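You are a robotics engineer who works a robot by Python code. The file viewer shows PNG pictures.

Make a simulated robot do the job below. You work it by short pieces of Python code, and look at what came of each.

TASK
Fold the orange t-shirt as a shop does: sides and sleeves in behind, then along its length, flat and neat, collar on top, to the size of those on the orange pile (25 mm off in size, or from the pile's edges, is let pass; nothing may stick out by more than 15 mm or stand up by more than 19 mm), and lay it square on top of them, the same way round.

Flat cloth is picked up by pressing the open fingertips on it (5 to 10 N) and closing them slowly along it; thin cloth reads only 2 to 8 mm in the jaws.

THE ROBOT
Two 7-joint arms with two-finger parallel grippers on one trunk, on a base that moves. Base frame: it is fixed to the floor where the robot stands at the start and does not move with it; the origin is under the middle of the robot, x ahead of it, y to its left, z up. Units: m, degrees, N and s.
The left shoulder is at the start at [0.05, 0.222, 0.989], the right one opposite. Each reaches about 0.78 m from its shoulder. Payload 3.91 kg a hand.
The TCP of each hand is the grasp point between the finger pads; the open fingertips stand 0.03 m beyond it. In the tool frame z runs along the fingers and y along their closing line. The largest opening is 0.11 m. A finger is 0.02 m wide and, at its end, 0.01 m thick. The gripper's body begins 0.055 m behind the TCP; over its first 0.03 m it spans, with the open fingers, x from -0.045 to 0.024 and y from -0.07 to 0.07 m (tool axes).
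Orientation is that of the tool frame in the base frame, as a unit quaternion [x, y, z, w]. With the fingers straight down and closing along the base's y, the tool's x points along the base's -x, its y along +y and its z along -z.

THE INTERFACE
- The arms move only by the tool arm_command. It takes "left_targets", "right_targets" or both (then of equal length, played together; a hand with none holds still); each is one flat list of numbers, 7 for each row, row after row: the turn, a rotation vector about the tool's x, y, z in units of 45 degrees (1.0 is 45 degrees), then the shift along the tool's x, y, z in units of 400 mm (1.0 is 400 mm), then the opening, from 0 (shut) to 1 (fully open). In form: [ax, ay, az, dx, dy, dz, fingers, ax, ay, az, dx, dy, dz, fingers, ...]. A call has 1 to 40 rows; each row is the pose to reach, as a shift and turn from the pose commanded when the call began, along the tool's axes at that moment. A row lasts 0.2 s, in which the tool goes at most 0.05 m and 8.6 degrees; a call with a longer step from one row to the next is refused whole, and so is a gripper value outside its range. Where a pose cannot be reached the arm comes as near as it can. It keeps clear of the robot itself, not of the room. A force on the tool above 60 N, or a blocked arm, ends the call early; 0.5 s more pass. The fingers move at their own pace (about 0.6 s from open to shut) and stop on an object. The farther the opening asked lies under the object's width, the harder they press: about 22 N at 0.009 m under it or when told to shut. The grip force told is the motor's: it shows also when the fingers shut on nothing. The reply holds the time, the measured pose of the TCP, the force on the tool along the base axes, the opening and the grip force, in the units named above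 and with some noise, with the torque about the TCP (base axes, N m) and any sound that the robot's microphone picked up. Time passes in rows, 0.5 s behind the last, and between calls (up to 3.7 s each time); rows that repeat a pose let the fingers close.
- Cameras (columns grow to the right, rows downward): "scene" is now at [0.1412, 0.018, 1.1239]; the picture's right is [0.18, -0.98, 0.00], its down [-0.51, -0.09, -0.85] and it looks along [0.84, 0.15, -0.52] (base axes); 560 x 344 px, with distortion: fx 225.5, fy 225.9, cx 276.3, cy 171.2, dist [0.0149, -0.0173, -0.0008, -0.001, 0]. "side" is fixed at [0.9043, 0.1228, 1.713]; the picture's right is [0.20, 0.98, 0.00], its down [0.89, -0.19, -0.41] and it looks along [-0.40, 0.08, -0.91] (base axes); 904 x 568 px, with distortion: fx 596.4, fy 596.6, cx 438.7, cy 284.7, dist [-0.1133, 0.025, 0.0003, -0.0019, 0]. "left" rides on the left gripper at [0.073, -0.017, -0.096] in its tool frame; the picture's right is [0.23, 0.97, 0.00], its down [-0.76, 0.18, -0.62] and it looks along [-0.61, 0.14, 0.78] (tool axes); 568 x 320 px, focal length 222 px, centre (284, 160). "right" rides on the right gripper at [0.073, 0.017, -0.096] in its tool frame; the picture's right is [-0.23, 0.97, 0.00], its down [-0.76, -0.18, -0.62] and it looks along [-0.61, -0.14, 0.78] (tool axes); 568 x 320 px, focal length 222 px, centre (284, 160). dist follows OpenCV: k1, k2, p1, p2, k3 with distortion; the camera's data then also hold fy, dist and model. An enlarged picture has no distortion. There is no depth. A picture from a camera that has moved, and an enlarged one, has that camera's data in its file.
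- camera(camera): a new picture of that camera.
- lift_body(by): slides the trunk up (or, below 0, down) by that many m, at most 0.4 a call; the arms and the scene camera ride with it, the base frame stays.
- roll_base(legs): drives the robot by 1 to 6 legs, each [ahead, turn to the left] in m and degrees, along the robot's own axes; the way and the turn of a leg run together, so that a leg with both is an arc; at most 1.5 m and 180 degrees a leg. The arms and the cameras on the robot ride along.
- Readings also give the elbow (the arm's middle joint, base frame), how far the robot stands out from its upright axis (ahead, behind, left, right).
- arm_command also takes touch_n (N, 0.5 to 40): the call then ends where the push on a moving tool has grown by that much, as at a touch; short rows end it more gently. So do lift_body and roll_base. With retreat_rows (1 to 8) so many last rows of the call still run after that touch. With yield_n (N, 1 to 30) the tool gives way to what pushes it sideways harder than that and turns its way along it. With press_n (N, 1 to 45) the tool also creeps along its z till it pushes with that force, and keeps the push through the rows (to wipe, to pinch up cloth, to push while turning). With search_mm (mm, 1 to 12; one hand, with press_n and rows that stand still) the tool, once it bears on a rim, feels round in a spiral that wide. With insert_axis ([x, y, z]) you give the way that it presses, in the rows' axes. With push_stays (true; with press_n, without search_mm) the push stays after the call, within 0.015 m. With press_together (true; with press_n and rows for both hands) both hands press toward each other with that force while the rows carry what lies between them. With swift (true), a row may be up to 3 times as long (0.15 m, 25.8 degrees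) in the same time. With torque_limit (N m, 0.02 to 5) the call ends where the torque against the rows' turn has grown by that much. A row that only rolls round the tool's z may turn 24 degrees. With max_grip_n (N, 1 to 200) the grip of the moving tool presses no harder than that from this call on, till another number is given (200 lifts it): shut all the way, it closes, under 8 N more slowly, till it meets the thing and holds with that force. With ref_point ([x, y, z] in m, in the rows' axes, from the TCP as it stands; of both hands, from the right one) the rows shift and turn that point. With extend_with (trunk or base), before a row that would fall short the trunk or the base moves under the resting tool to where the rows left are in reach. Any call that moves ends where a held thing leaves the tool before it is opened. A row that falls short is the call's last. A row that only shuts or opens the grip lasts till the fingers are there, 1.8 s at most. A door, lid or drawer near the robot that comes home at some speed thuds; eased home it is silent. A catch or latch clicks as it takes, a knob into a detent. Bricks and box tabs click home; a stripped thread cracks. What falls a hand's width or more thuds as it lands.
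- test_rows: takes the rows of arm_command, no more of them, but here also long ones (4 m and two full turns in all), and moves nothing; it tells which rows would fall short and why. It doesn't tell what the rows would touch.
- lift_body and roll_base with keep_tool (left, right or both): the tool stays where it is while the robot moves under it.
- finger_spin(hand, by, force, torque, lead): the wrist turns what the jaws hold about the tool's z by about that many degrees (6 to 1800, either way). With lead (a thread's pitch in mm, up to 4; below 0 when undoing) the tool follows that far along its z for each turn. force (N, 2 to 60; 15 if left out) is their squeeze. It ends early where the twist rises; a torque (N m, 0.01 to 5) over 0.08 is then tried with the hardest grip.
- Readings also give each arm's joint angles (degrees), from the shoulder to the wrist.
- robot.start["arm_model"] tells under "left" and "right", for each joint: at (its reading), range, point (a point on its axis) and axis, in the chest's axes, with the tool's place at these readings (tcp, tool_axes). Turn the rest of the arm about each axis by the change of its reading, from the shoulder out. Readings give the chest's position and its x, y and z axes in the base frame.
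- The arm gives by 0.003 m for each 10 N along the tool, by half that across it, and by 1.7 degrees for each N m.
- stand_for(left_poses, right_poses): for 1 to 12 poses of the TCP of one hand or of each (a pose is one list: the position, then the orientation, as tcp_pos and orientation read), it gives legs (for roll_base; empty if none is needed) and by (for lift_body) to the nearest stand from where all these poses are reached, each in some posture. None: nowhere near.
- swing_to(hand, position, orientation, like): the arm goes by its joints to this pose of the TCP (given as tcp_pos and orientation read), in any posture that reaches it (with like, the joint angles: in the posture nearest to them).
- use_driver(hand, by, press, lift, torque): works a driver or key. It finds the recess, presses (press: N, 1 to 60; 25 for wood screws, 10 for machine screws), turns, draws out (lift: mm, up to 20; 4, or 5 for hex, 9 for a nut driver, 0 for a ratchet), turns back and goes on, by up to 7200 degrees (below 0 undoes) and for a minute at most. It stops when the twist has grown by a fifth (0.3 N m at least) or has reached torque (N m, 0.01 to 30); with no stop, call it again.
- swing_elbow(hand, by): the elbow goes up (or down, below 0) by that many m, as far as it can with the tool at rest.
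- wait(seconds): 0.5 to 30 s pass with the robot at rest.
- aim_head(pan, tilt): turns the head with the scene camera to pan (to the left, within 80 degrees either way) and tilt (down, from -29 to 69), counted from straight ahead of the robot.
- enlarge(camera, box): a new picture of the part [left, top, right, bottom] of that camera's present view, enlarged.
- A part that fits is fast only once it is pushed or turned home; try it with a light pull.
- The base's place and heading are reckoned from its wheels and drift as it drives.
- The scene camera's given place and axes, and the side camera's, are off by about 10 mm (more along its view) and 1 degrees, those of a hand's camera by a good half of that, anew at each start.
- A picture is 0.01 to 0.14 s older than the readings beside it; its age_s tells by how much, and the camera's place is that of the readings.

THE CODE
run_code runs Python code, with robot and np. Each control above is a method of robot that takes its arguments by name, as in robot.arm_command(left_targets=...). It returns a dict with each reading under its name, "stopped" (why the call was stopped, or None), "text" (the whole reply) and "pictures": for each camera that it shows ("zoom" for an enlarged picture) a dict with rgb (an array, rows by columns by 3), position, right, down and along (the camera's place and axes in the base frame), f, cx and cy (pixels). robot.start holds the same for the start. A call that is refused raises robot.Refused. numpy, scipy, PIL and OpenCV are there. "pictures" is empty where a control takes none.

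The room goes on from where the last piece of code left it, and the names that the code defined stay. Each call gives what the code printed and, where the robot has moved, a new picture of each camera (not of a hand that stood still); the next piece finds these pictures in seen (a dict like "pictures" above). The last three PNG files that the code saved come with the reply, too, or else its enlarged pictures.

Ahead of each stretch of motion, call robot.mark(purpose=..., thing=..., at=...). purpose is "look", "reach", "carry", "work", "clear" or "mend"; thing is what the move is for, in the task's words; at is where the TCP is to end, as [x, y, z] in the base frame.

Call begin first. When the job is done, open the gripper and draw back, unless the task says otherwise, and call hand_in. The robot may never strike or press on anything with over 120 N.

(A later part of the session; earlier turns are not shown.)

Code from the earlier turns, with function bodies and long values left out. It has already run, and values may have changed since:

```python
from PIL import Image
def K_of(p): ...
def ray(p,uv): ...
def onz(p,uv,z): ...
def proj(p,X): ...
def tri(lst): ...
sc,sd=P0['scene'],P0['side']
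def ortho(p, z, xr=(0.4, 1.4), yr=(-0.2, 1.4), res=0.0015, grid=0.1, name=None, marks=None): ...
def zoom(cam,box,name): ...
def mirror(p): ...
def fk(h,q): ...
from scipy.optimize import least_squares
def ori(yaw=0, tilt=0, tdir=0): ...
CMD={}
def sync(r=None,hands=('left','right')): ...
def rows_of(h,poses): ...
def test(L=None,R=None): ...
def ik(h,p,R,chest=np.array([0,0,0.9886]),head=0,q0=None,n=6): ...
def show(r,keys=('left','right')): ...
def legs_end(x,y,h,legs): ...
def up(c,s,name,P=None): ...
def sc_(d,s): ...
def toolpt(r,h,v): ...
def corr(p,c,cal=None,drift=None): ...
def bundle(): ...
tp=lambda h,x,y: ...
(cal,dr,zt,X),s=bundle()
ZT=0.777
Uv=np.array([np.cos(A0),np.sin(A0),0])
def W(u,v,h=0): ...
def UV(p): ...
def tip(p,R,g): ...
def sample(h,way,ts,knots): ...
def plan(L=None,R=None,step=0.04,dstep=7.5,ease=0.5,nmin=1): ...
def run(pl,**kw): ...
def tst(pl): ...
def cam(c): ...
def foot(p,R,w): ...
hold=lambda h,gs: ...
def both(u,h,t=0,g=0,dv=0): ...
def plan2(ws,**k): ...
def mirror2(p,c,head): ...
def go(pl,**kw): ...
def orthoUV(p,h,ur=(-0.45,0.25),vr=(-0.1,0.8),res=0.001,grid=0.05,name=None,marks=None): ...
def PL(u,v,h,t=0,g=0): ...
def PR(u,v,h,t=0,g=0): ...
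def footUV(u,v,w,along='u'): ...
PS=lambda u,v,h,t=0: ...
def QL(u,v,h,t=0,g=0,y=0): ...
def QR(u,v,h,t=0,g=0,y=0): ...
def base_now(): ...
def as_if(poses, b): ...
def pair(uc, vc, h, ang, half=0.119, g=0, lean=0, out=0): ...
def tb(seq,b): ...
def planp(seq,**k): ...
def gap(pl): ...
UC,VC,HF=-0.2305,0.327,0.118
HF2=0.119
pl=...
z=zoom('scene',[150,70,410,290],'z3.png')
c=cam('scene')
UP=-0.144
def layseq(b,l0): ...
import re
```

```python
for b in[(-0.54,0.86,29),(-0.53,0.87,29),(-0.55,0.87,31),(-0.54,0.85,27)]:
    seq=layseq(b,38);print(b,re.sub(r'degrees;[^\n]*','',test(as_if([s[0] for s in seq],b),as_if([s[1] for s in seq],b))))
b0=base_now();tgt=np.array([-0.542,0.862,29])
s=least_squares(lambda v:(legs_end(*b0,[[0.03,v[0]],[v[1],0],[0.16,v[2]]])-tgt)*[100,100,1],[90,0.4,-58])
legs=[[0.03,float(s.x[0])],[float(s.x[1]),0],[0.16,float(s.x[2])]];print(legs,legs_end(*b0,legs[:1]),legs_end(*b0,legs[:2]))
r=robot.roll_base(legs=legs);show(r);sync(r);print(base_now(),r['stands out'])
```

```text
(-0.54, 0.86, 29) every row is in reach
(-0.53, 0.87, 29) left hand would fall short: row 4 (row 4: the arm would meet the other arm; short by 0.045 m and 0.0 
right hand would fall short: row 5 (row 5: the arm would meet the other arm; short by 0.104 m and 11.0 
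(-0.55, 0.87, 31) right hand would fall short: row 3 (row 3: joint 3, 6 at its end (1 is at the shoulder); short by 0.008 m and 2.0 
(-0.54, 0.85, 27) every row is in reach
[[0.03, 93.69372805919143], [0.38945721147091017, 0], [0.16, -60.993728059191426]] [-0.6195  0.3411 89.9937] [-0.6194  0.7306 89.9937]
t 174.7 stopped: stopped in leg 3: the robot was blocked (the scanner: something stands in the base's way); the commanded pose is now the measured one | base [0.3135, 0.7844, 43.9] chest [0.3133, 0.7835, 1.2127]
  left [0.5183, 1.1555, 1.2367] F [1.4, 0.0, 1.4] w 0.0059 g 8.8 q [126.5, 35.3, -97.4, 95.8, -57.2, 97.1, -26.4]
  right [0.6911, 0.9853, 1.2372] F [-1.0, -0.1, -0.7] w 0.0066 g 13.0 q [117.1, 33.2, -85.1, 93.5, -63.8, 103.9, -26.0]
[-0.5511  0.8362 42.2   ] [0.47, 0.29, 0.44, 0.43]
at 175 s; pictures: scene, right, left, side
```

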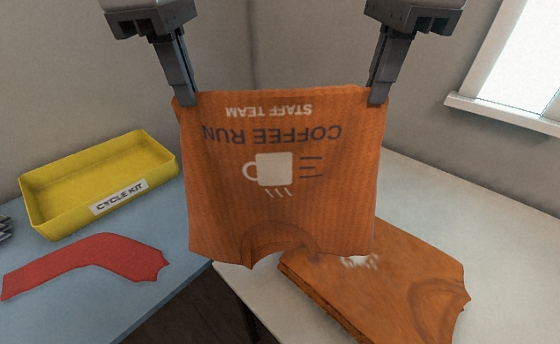

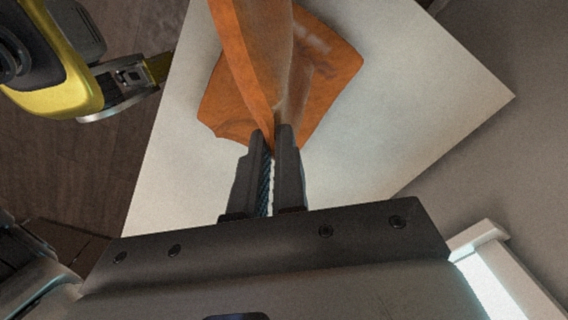

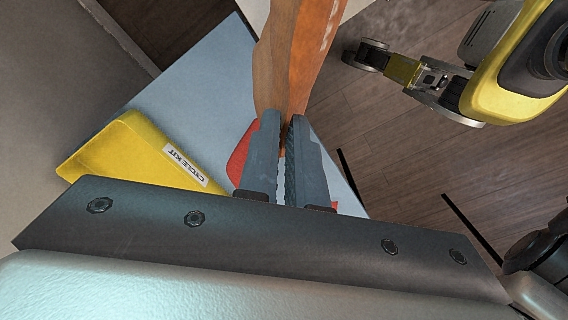

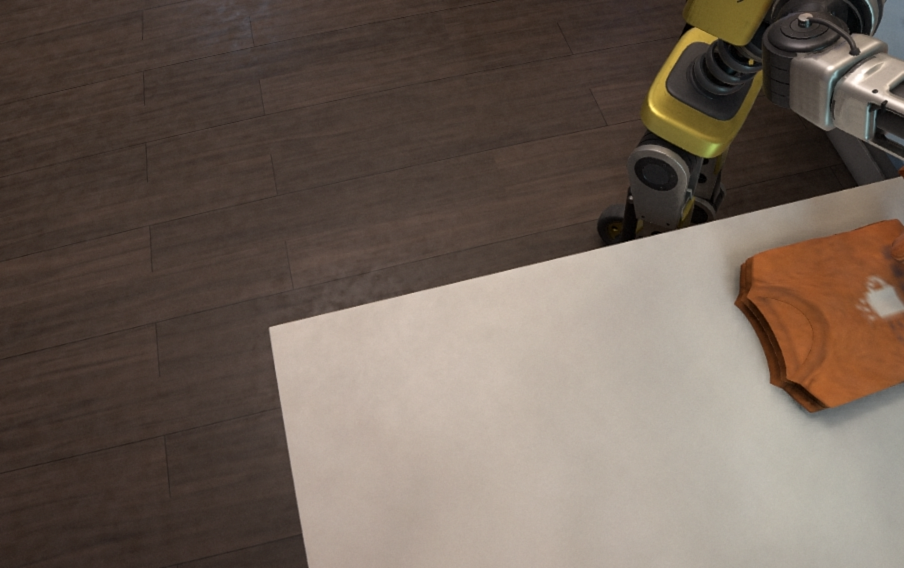

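```python
bn=base_now()
for b in[tuple(bn),(bn[0],bn[1],36),(bn[0],bn[1],31)]:
    for l0 in(30,38,45):
        seq=layseq(b,l0);print(np.round(b,3),l0,re.sub(r'degrees;[^\n]*','',test(as_if([s[0] for s in seq],b),as_if([s[1] for s in seq],b))).replace('\n',' | '))
PM=[UV(X[k]) for k in('p_cn','p_cf','p_sn','p_sf','p_fn','p_ff')]
orthoUV(cam('scene'),0.054,ur=(-0.45,0.1),vr=(0.65,1.3),res=0.0008,name='o1.png',marks=PM)
orthoUV(cam('right'),0.054,ur=(-0.45,0.1),vr=(0.65,1.3),res=0.0008,name='o2.png',marks=PM);
print(UV(onz(cam('right'),[(515,97)],ZT)[0]),UV(X['T_fl']),UV(onz(cam('scene'),[(213,262)],ZT)[0]),UV(X['T_nl']))
```

```text
[-0.551  0.836 42.2  ] 30 left hand would fall short: row 3, 4, 5 (row 3: the arm would meet the robot's body; short by 0.056 m and 7.0  | right hand would fall short: row 3, 4 (row 3: joint 3, 6 at its end (1 is at the shoulder); short by 0.068 m and 13.0 
[-0.551  0.836 42.2  ] 38 left hand would fall short: row 3, 4, 5 (row 3: the arm would meet the robot's body; short by 0.027 m and 4.0  | right hand would fall short: row 3, 4 (row 3: joint 3, 6 at its end (1 is at the shoulder); short by 0.082 m and 19.0 
[-0.551  0.836 42.2  ] 45 left hand would fall short: row 3, 4, 5 (row 3: the arm would meet the other arm; short by 0.015 m and 2.0  | right hand would fall short: row 3, 4, 5 (row 3: joint 3, 6 at its end (1 is at the shoulder); short by 0.096 m and 24.0 
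[-0.551  0.836 36.   ] 30 left hand would fall short: row 3, 4 (row 3: the arm would meet the robot's body; short by 0.017 m and 2.0  | right hand would fall short: row 3 (row 3: joint 3, 6 at its end (1 is at the shoulder); short by 0.008 m and 2.0 
[-0.551  0.836 36.   ] 38 left hand would fall short: row 4 (row 4: the arm would meet the other arm; short by 0.028 m and 0.0  | right hand would fall short: row 3 (row 3: joint 3, 6 at its end (1 is at the shoulder); short by 0.031 m and 7.0 
[-0.551  0.836 36.   ] 45 right hand would fall short: row 3, 4 (row 3: joint 3, 6 at its end (1 is at the shoulder); short by 0.055 m and 14.0 
[-0.551  0.836 31.   ] 30 every row is in reach
[-0.551  0.836 31.   ] 38 every row is in reach
[-0.551  0.836 31.   ] 45 right hand would fall short: row 3 (row 3: joint 3, 6 at its end (1 is at the shoulder); short by 0.011 m and 3.0 
[0.4072 1.2359 0.    ] [ 0.3916  1.2364 -0.0002] [-0.372   1.2424  0.    ] [-0.38    1.2389 -0.0002]
at 175 s; pictures: scene, side, o1.png, o2.png
```

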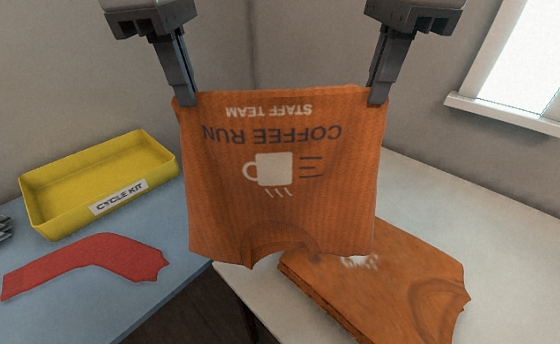

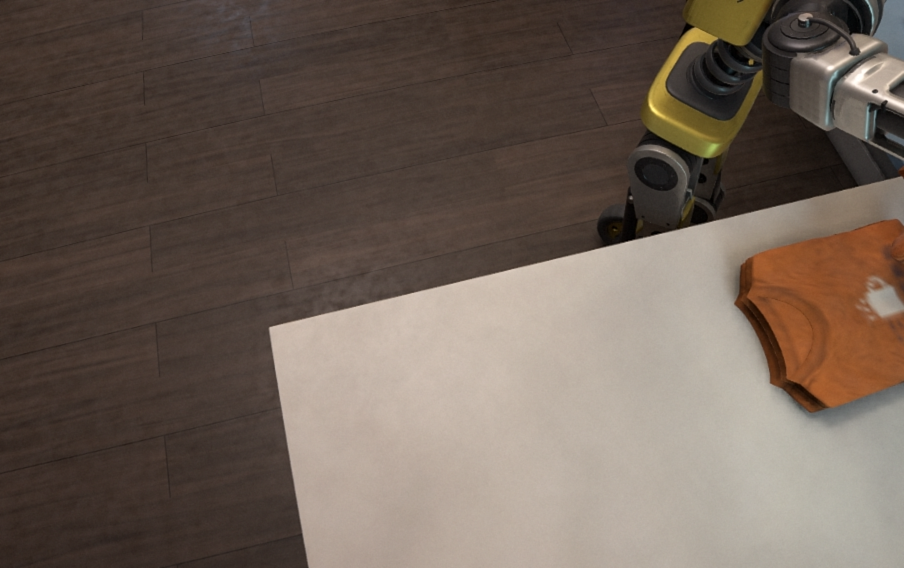

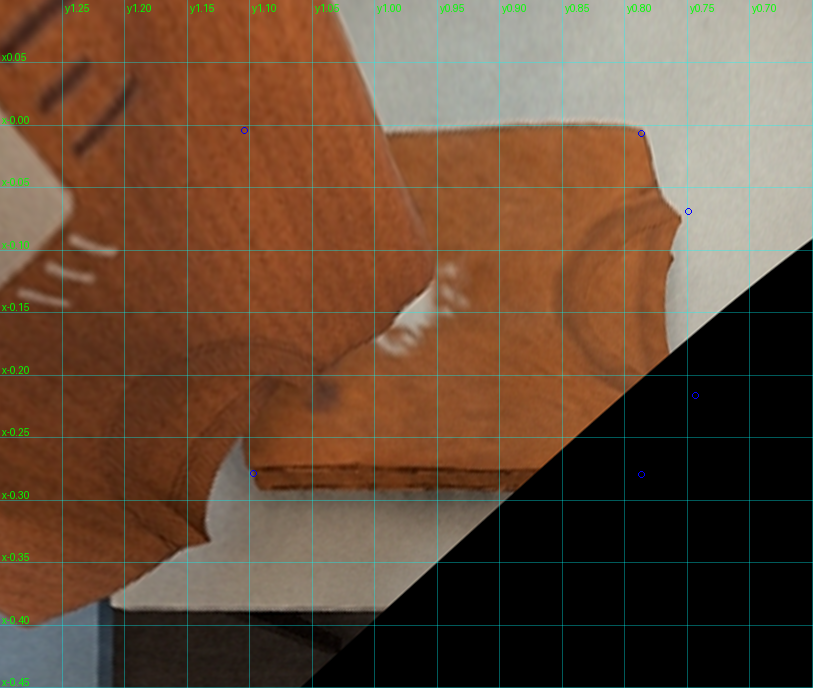

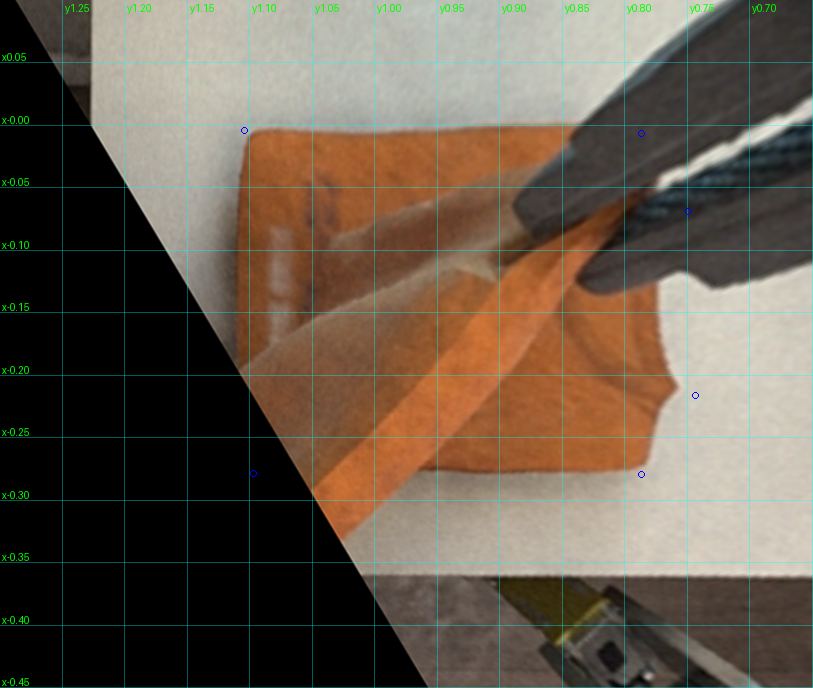

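```python
r=robot.roll_base(legs=[[0,-11.5]]);show(r);sync(r);b=base_now();print(b)
UP=-0.139
seq=layseq(tuple(b),33);print(test([s[0] for s in seq],[s[1] for s in seq]))
pl=planp([pair(UP-0.015,0.90,0.43,150,HF2,lean=10,out=4),pair(UP,0.77,0.43,174,HF2,lean=25,out=4),pair(UP,0.695,0.425,180,HF2,lean=33,out=4)],step=0.022,dstep=5);print(len(pl['left']),gap(pl))
if not r['stopped']: r=go(pl)
```

```text
t 176.3 stopped: None | base [0.3134, 0.7836, 32.3] chest [0.3132, 0.7836, 1.2127]
  left [0.5875, 1.1082, 1.2361] F [1.9, -0.7, 0.2] w 0.0053 g 21.5 q [126.5, 35.2, -97.4, 95.8, -57.2, 97.2, -26.4]
  right [0.7235, 0.9076, 1.2367] F [-0.6, 1.1, -0.5] w 0.0063 g 12.7 q [117.0, 33.2, -85.1, 93.5, -63.8, 103.9, -26.0]
[-0.5512  0.8363 30.6   ]
every row is in reach
22 0.04496755652750463
t 181.2 stopped: None | base [0.3134, 0.7836, 32.3] chest [0.3134, 0.7834, 1.2127]
  left [0.6081, 0.6671, 1.2273] F [2.0, 0.1, 1.1] w 0.005 g 21.8 q [136.6, -15.2, -91.9, 85.5, -30.7, 49.8, 60.5]
  right [0.85, 0.6742, 1.2267] F [0.9, 1.6, -1.7] w 0.0063 g 12.9 q [146.2, 41.5, -142.3, 87.7, -66.4, 115.2, -125.0]
   ["left joints allow a turn about the tool's z of: [250.0, 0.0]", "right joints allow a turn about the tool's z of: [290.0, -40.0]", 'stops so far: 1']
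at 181 s; pictures: scene, right, left, side
```

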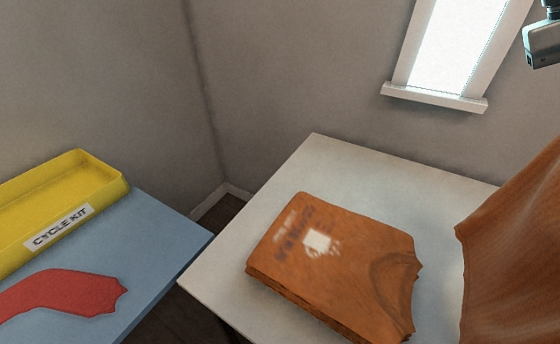

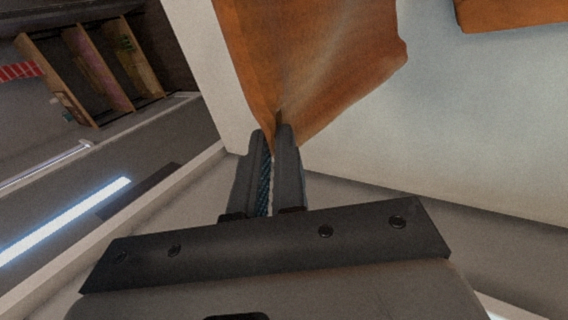

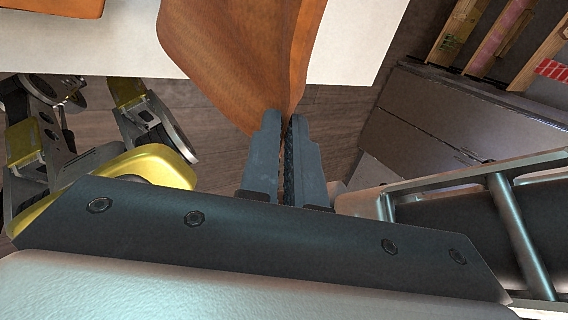

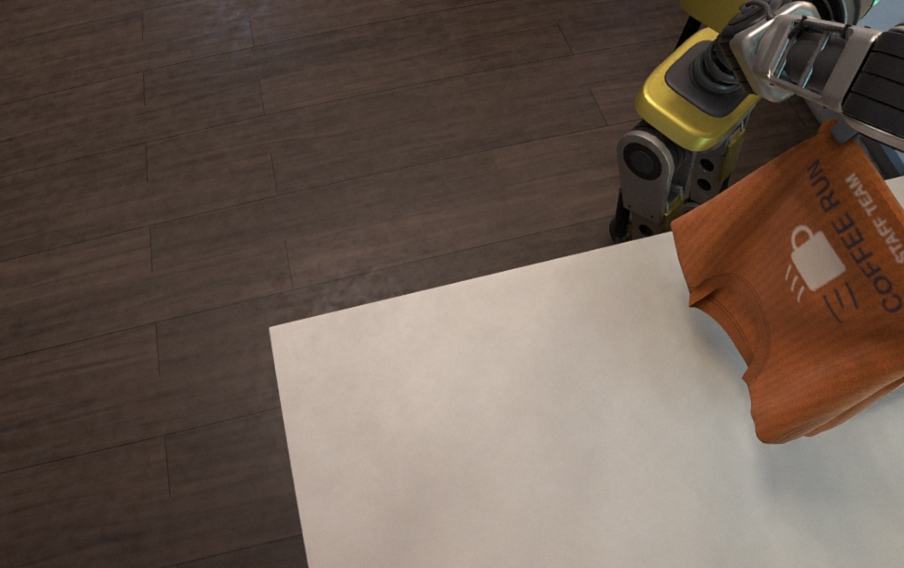

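```python
zp=corr(zoom('scene',[230,180,440,344],'z1.png'),'scene');PILE0=zp
orthoUV(zp,0.054,ur=(-0.35,0.05),vr=(0.68,1.18),res=0.0005,grid=0.025,name='o1.png',marks=PM)
robot.mark(purpose='look',thing='orange pile',at=list(map(float,CMD['right'][0])))
r=robot.aim_head(pan=-24,tilt=56);show(r)
zs=corr(zoom('side',[650,110,904,460],'z2.png'),'side')
up('scene',2,'a.png',{'scene':cam('scene')})
```

```text
t 184.6 stopped: None | base [0.3134, 0.7836, 32.3] chest [0.3133, 0.7834, 1.2127]
  left [0.6082, 0.6667, 1.227] F [1.1, 1.0, 1.1] w 0.005 g 21.9 q [136.6, -15.3, -91.9, 85.4, -30.7, 49.8, 60.4]
  right [0.85, 0.6742, 1.2269] F [0.4, 1.6, -1.4] w 0.0063 g 13.1 q [146.2, 41.5, -142.2, 87.7, -66.4, 115.3, -125.0]
at 185 s; pictures: scene, side, o1.png, z2.png, a.png
```

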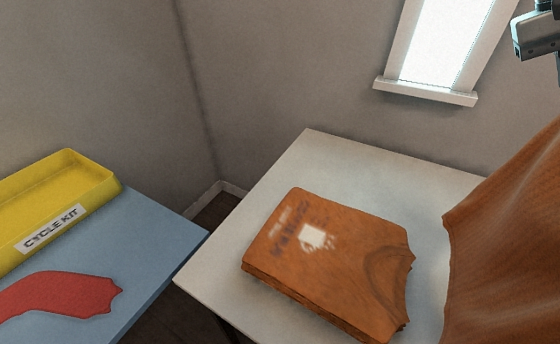

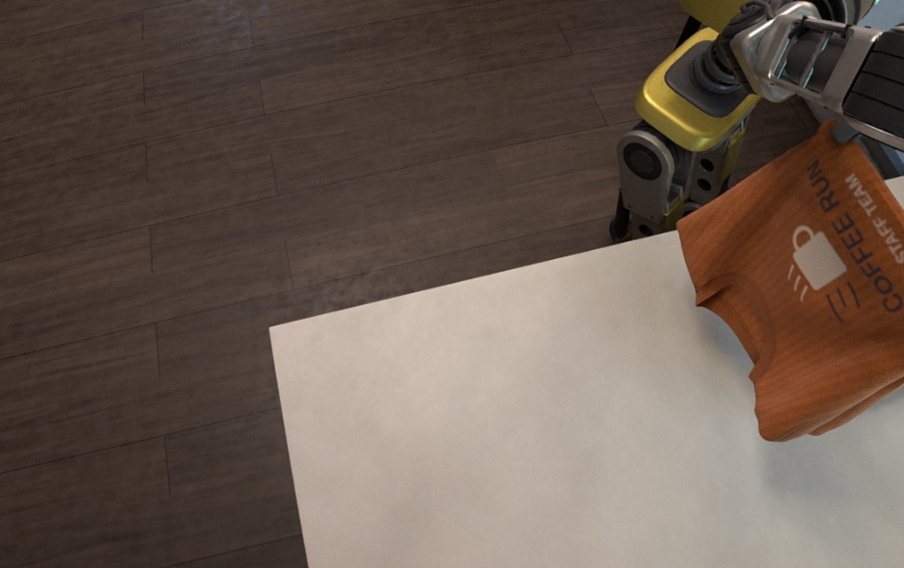

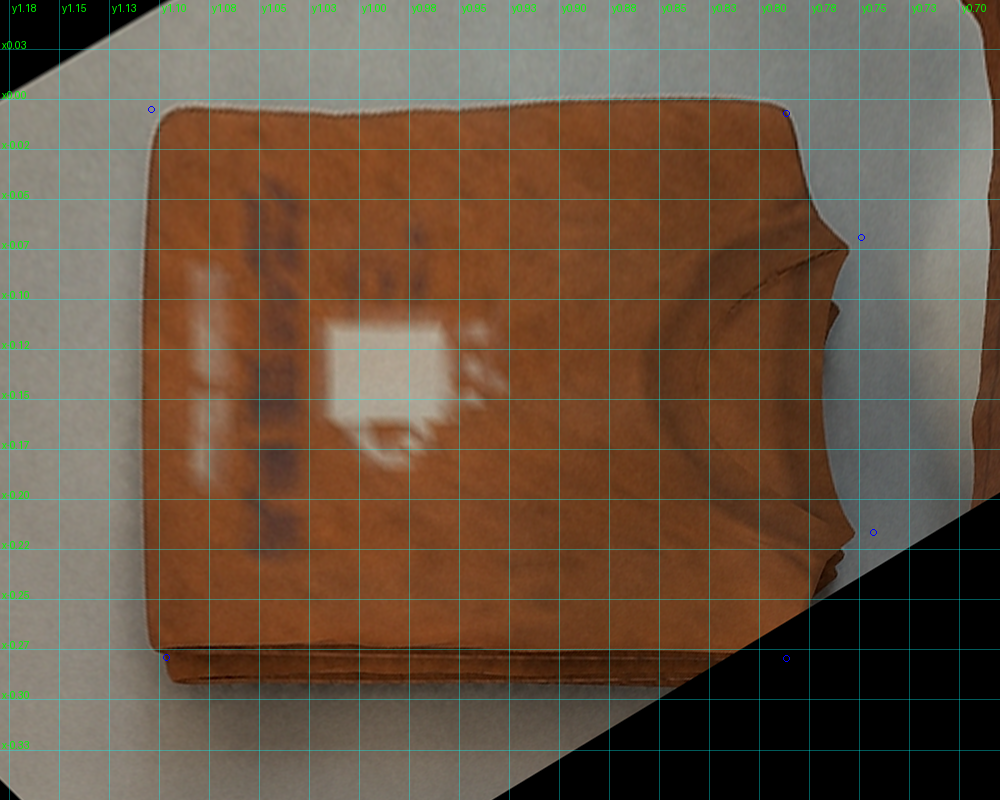

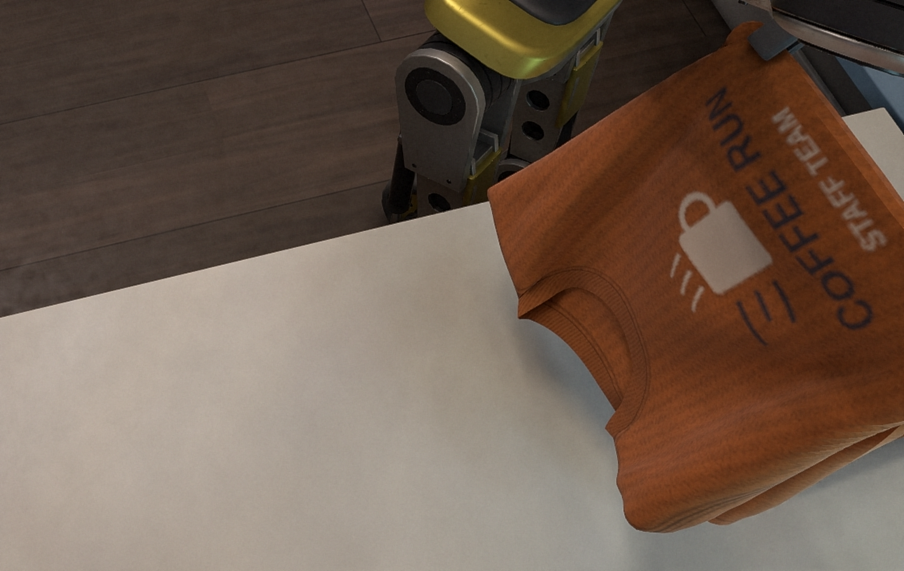

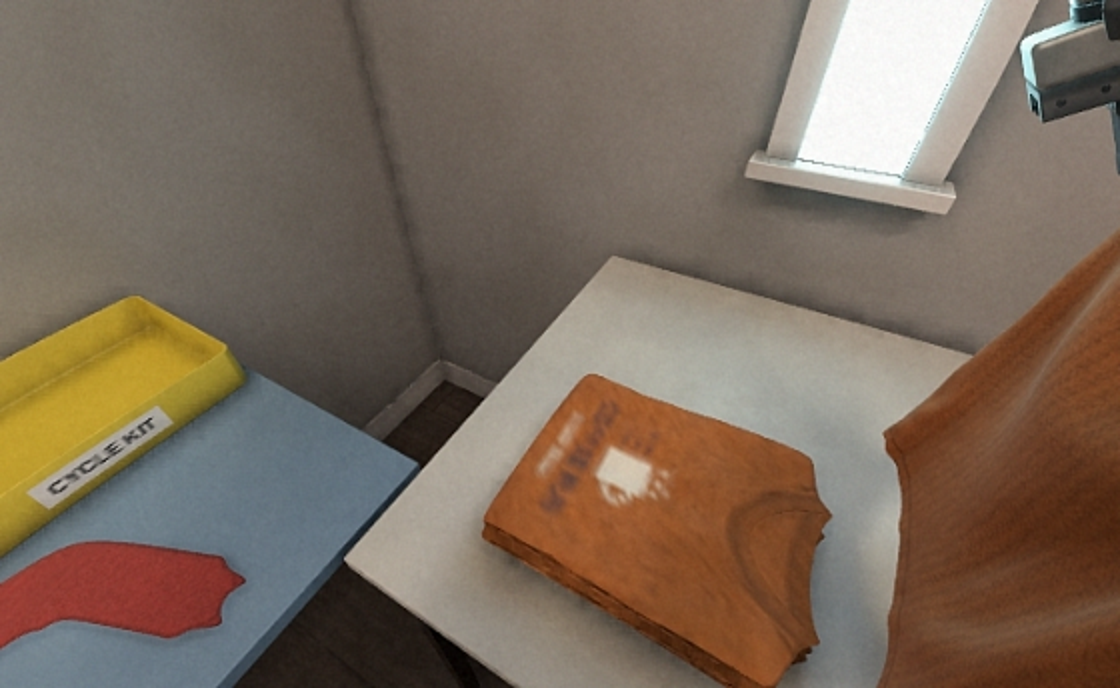

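```python
print(r['text'])
def Lp(v,h,lean=0,g=0,du=0,dang=0): return pair(UP+du,v,h,180+dang,HF2,g=g,lean=lean,out=4)
pl=planp([Lp(0.695,0.375,33),Lp(0.715,0.338,31),Lp(0.80,0.332,22),Lp(0.87,0.288,15)],step=0.014,dstep=5);print(len(pl['left']),gap(pl));tst(pl)
```

```text
clock: 184.6
left_tcp_pos: [0.6082, 0.6667, 1.227]
left_orientation: [0.958, 0.022, 0.036, 0.284]
left_contact_force: [1.1, 1.0, 1.1]
left_moment: [0.08, 0.27, -0.2]
left_gripper_width: 0.005
left_grip_force: 21.9
left_joint angles: [136.6, -15.3, -91.9, 85.4, -30.7, 49.8, 60.4]
left_elbow: [0.452, 1.02, 1.417]
right_tcp_pos: [0.85, 0.6742, 1.2269]
right_orientation: [-0.003, 0.958, -0.285, -0.031]
right_contact_force: [0.4, 1.6, -1.4]
right_moment: [-0.15, 0.11, -0.09]
right_gripper_width: 0.0063
right_grip_force: 13.1
right_joint angles: [146.2, 41.5, -142.2, 87.7, -66.4, 115.3, -125.0]
right_elbow: [0.696, 0.541, 1.396]
trunk travel left (down, up): [-0.455, 0.028]
robot x, y, heading: [0.3134, 0.7836, 32.3]
stands out: [0.51, 0.29, 0.29, 0.48]
chest position: [0.3133, 0.7834, 1.2127]
chest axes: [[0.8425, 0.5387, -0.0001], [-0.5387, 0.8425, 0.0001], [0.0001, 0.0, 1.0]]
head pan, tilt: [-1.8, 43.0]
stops so far: 1
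cut short: leg 1
22 0.046224949999161075
every row is in reach
at 185 s; pictures: scene, side
```

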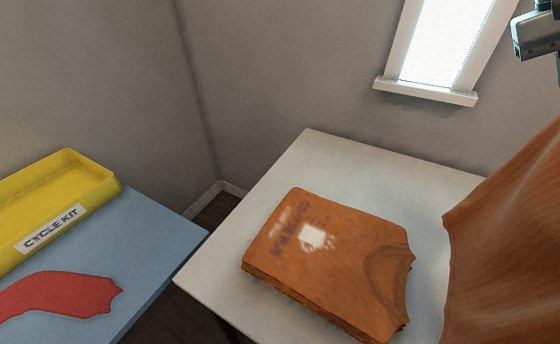

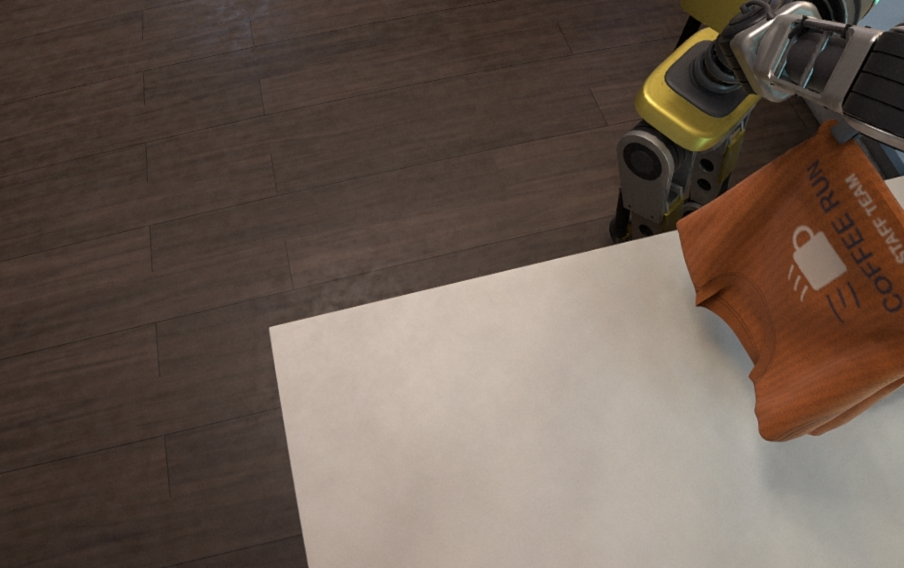

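```python
robot.mark(purpose='carry',thing='orange t-shirt',at=list(map(float,W(UP+HF2,1.084,0.10))))
r=go(pl)
zs=corr(zoom('side',[660,180,904,460],'z2.png'),'side')
z=zoom('scene',[280,180,520,344],'z1.png');Image.fromarray(z['rgb']).resize((1120,688),Image.BICUBIC).save('z1.png')
```

```text
t 189.3 stopped: None | base [0.3134, 0.7837, 32.3] chest [0.3133, 0.7836, 1.2117]
  left [0.6026, 0.8338, 1.0936] F [1.2, -1.4, 0.3] w 0.005 g 22.1 q [134.1, -2.7, -112.9, 108.0, -42.7, 44.5, 55.1]
  right [0.8448, 0.841, 1.0935] F [-0.3, 0.1, 0.7] w 0.0063 g 12.3 q [119.8, 31.6, -125.6, 81.2, -63.0, 92.6, -109.9]
   ["left joints allow a turn about the tool's z of: [240.0, -100.0]", "right joints allow a turn about the tool's z of: [290.0, -60.0]", 'stops so far: 1']
at 190 s; pictures: scene, right, left, side, z2.png, z1.png
```

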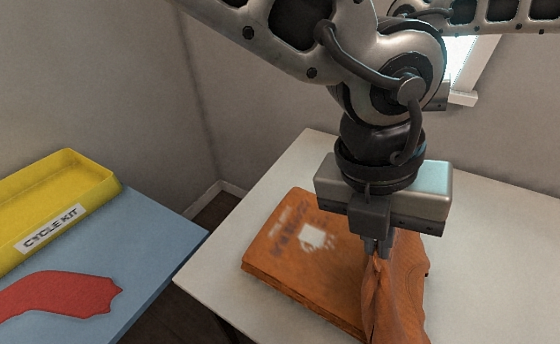

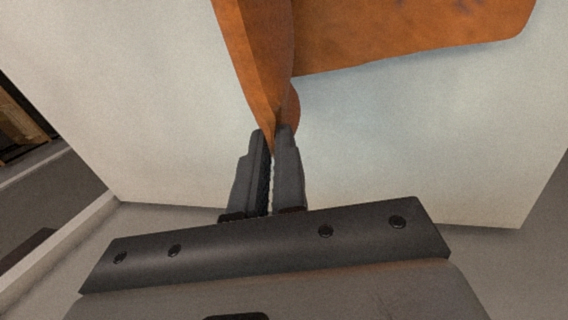

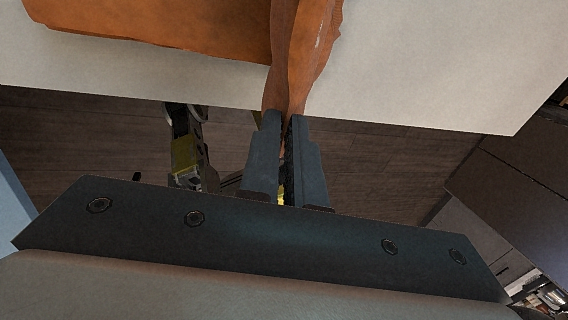

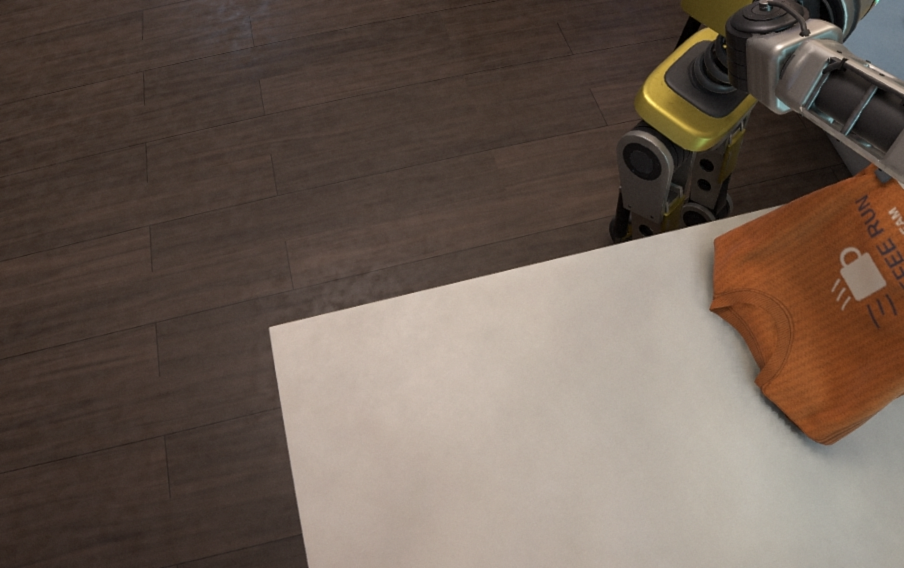

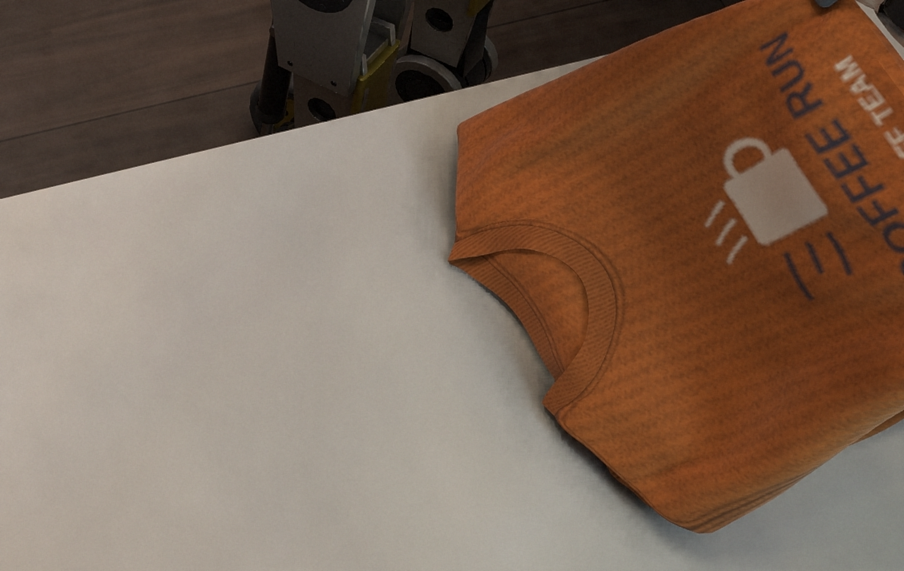

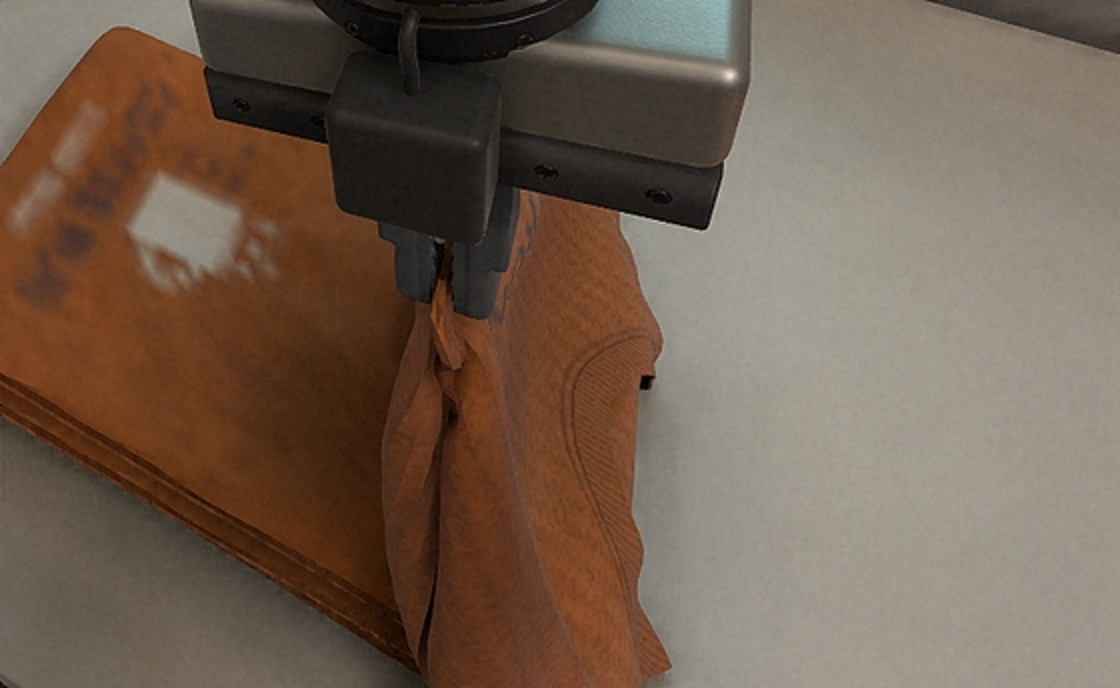

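```python
pl=planp([Lp(0.94,0.232,10),Lp(1.01,0.162,5),Lp(1.062,0.105,2)],step=0.014,dstep=5);print(len(pl['left']),gap(pl))
r=go(pl)
zs=corr(zoom('side',[680,180,904,440],'z2.png'),'side')
orthoUV(zs,0.065,ur=(-0.35,0.05),vr=(0.68,1.18),res=0.0005,grid=0.025,name='o1.png',marks=PM)
z=zoom('scene',[220,170,460,344],'z1.png');Image.fromarray(z['rgb']).resize((1120,688),Image.BICUBIC).save('z1.png')
```

```text
20 0.0462249499991613
t 194.5 stopped: None | base [0.3134, 0.7836, 32.3] chest [0.3133, 0.7833, 1.2132]
  left [0.5978, 1.0184, 0.9117] F [0.5, -1.7, 1.2] w 0.005 g 22.3 q [115.5, 4.7, -141.9, 110.4, -78.6, 33.3, 58.2]
  right [0.8394, 1.0252, 0.9115] F [-0.5, -0.7, -0.2] w 0.0063 g 12.3 q [87.3, 1.6, -119.0, 37.2, -64.9, 74.2, -117.2]
   ["left joints allow a turn about the tool's z of: [230.0, -120.0]", "right joints allow a turn about the tool's z of: [290.0, -50.0]", 'stops so far: 1']
at 195 s; pictures: scene, right, left, side, z2.png, o1.png, z1.png
```

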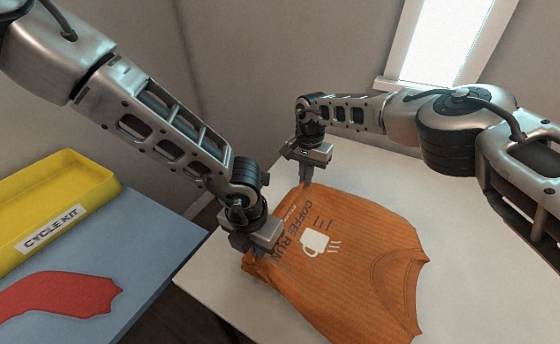

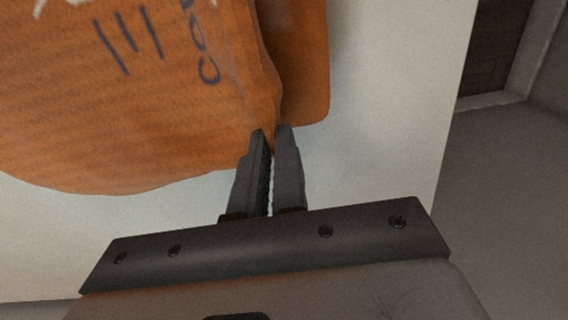

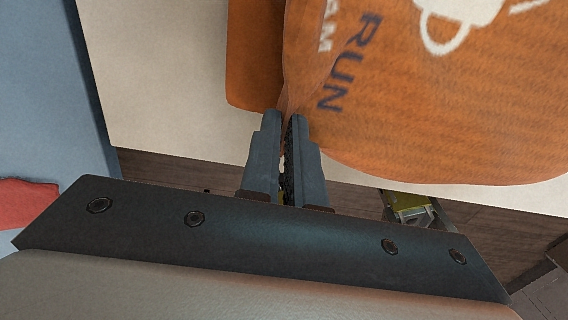

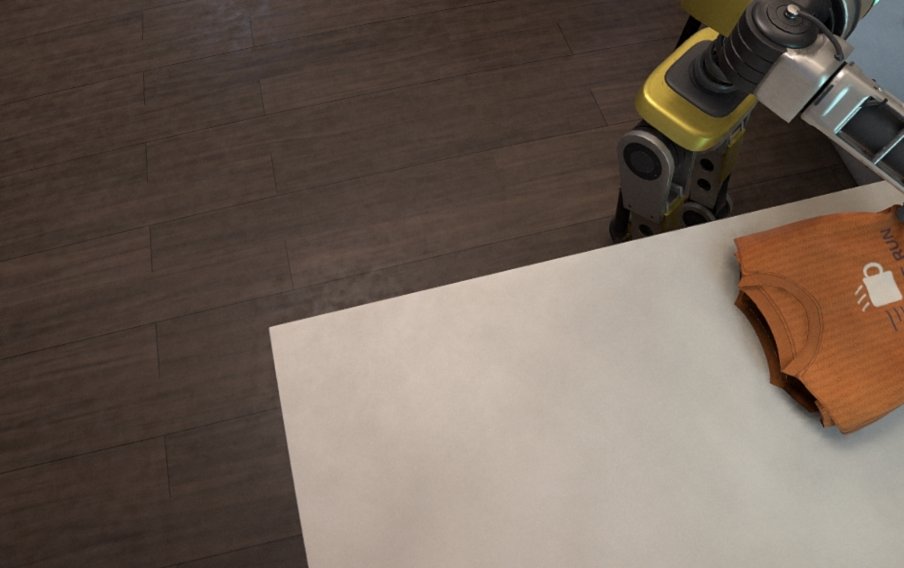

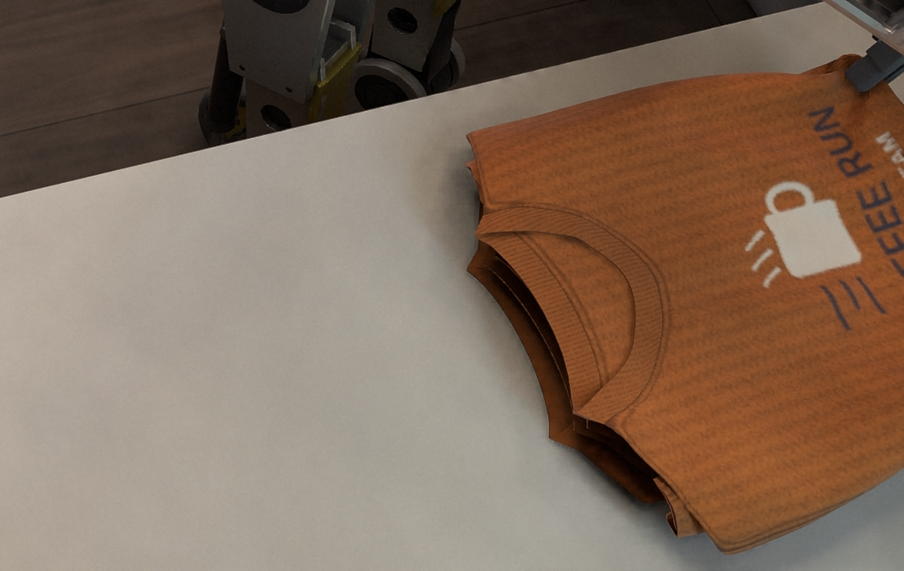

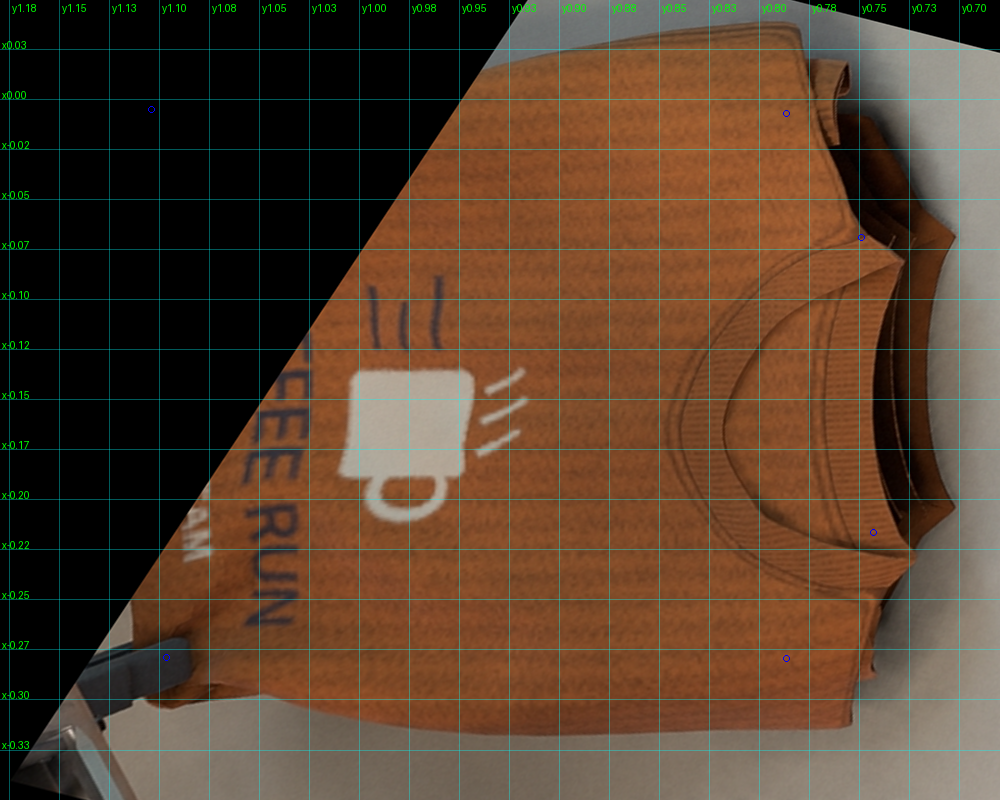

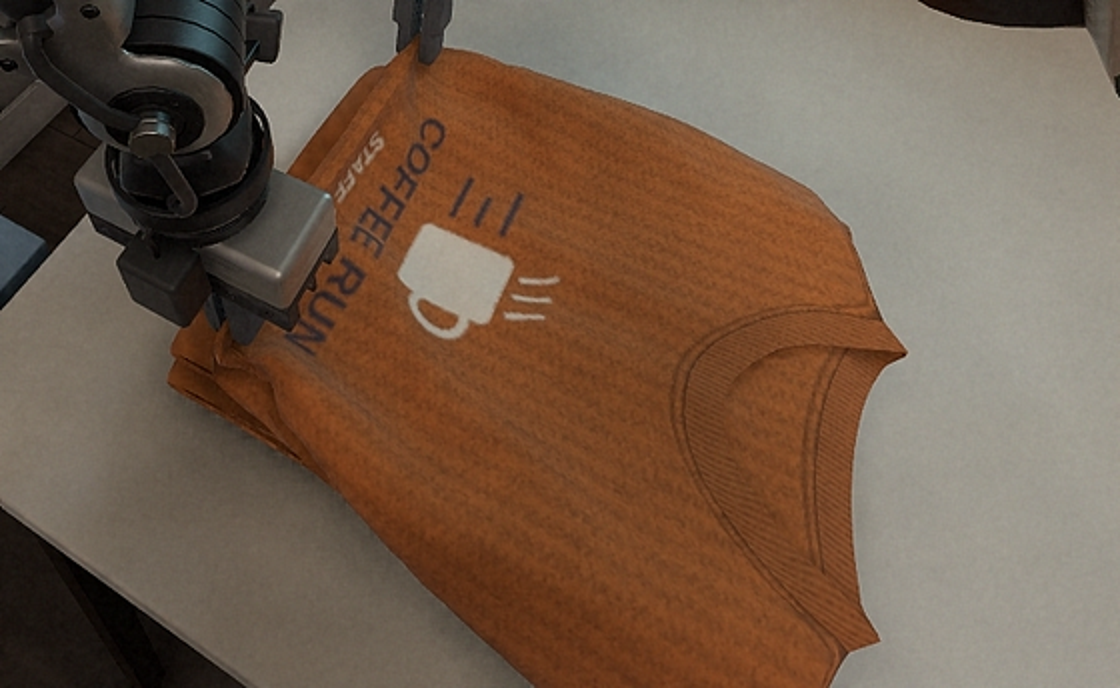

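```python
robot.mark(purpose='mend',thing='orange t-shirt',at=list(map(float,W(-0.03,0.10,0.05))))
b=base_now();hd=np.radians(b[2]);c=b[:2]+0.42*np.array([np.cos(hd),np.sin(hd)])
pl=planp([pair(UP,1.04,0.25,178,HF2,out=4),pair(-0.16,1.04,0.39,160,HF2,out=4),pair(c[0],c[1],0.43,90+b[2],HF2,out=4)],step=0.028,dstep=6);print(len(pl['left']),gap(pl))
r=go(pl)
if r:
    tgt=np.array([-0.69,0.325,0.5])
    s=least_squares(lambda v:(legs_end(*b,[[-0.16,v[0]],[v[1],0],[-0.10,v[2]]])-tgt)*[100,100,1],[59,-0.34,-90])
    legs=[[-0.16,float(s.x[0])],[float(s.x[1]),0],[-0.10,float(s.x[2])]];print(legs,legs_end(*b,legs[:1]),legs_end(*b,legs[:2]))
    r=robot.roll_base(legs=legs);show(r);sync(r);print(base_now())
```

```text
22 0.03891616700177723
t 199.5 stopped: None | base [0.3134, 0.7836, 32.3] chest [0.3134, 0.7836, 1.2129]
  left [0.6042, 1.1099, 1.2364] F [0.0, -1.5, 0.4] w 0.0046 g 22.2 q [128.8, 32.0, -102.4, 91.4, -55.1, 94.9, -32.0]
  right [0.733, 0.9049, 1.2368] F [-0.2, 0.0, -0.9] w 0.0059 g 12.2 q [140.5, 29.6, -118.7, 92.4, -45.4, 86.6, -38.3]
   ["left joints allow a turn about the tool's z of: [150.0, -230.0]", "right joints allow a turn about the tool's z of: [230.0, -140.0]", 'stops so far: 1']
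[[-0.16, 59.449641856523414], [-0.3141204522041202, 0], [-0.1, -89.54964185652341]] [-0.6268  0.7032 90.0496] [-0.6266  0.389  90.0496]
t 208.1 stopped: None | base [0.1904, 0.2611, 2.2] chest [0.1895, 0.2635, 1.2129]
  left [0.6051, 0.397, 1.2365] F [0.6, -0.4, 0.4] w 0.0043 g 22.3 q [128.7, 32.1, -102.2, 91.6, -55.1, 95.0, -31.9]
  right [0.6132, 0.1552, 1.2365] F [-1.5, 0.5, 0.1] w 0.0053 g 22.5 q [140.3, 29.4, -118.6, 92.2, -45.4, 86.8, -38.0]
[-0.6903  0.3201  0.5   ]
at 208 s; pictures: scene, right, left, side
```

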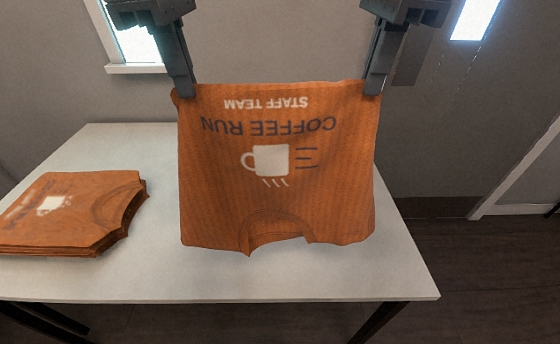

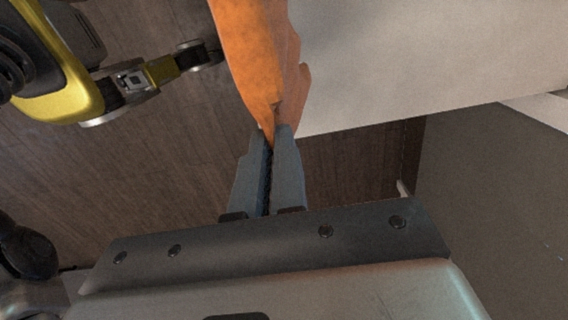

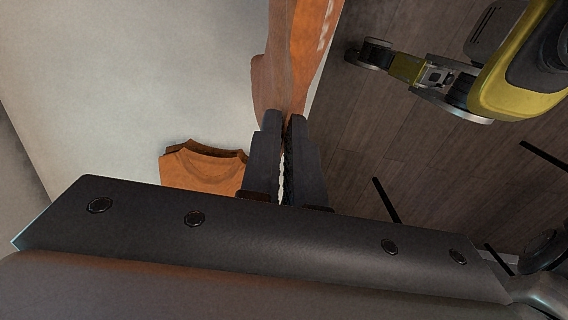

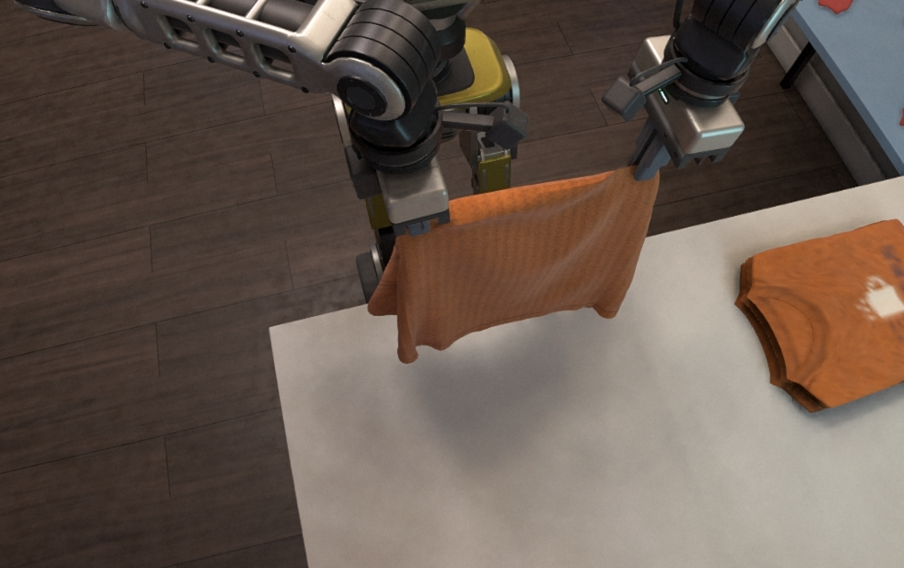

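```python
VA=0.25
A=lambda u,h,lean=0,g=0: pair(u,VA,h,90,HF2,g=g,lean=lean,out=4)
print(A(0,0,20)[0][1].apply([0,0,1]))
pl=planp([A(-0.395,0.39,0),A(-0.415,0.29,0),A(-0.36,0.255,0),A(-0.18,0.17,-12),A(-0.015,0.02,-38)],step=0.028,dstep=6);print(len(pl['left']),gap(pl));tst(pl)
```

```text
[-0.339  -0.0798 -0.9374]
33 0.046207797572727624
every row is in reach
at 209 s; pictures: scene, side
```

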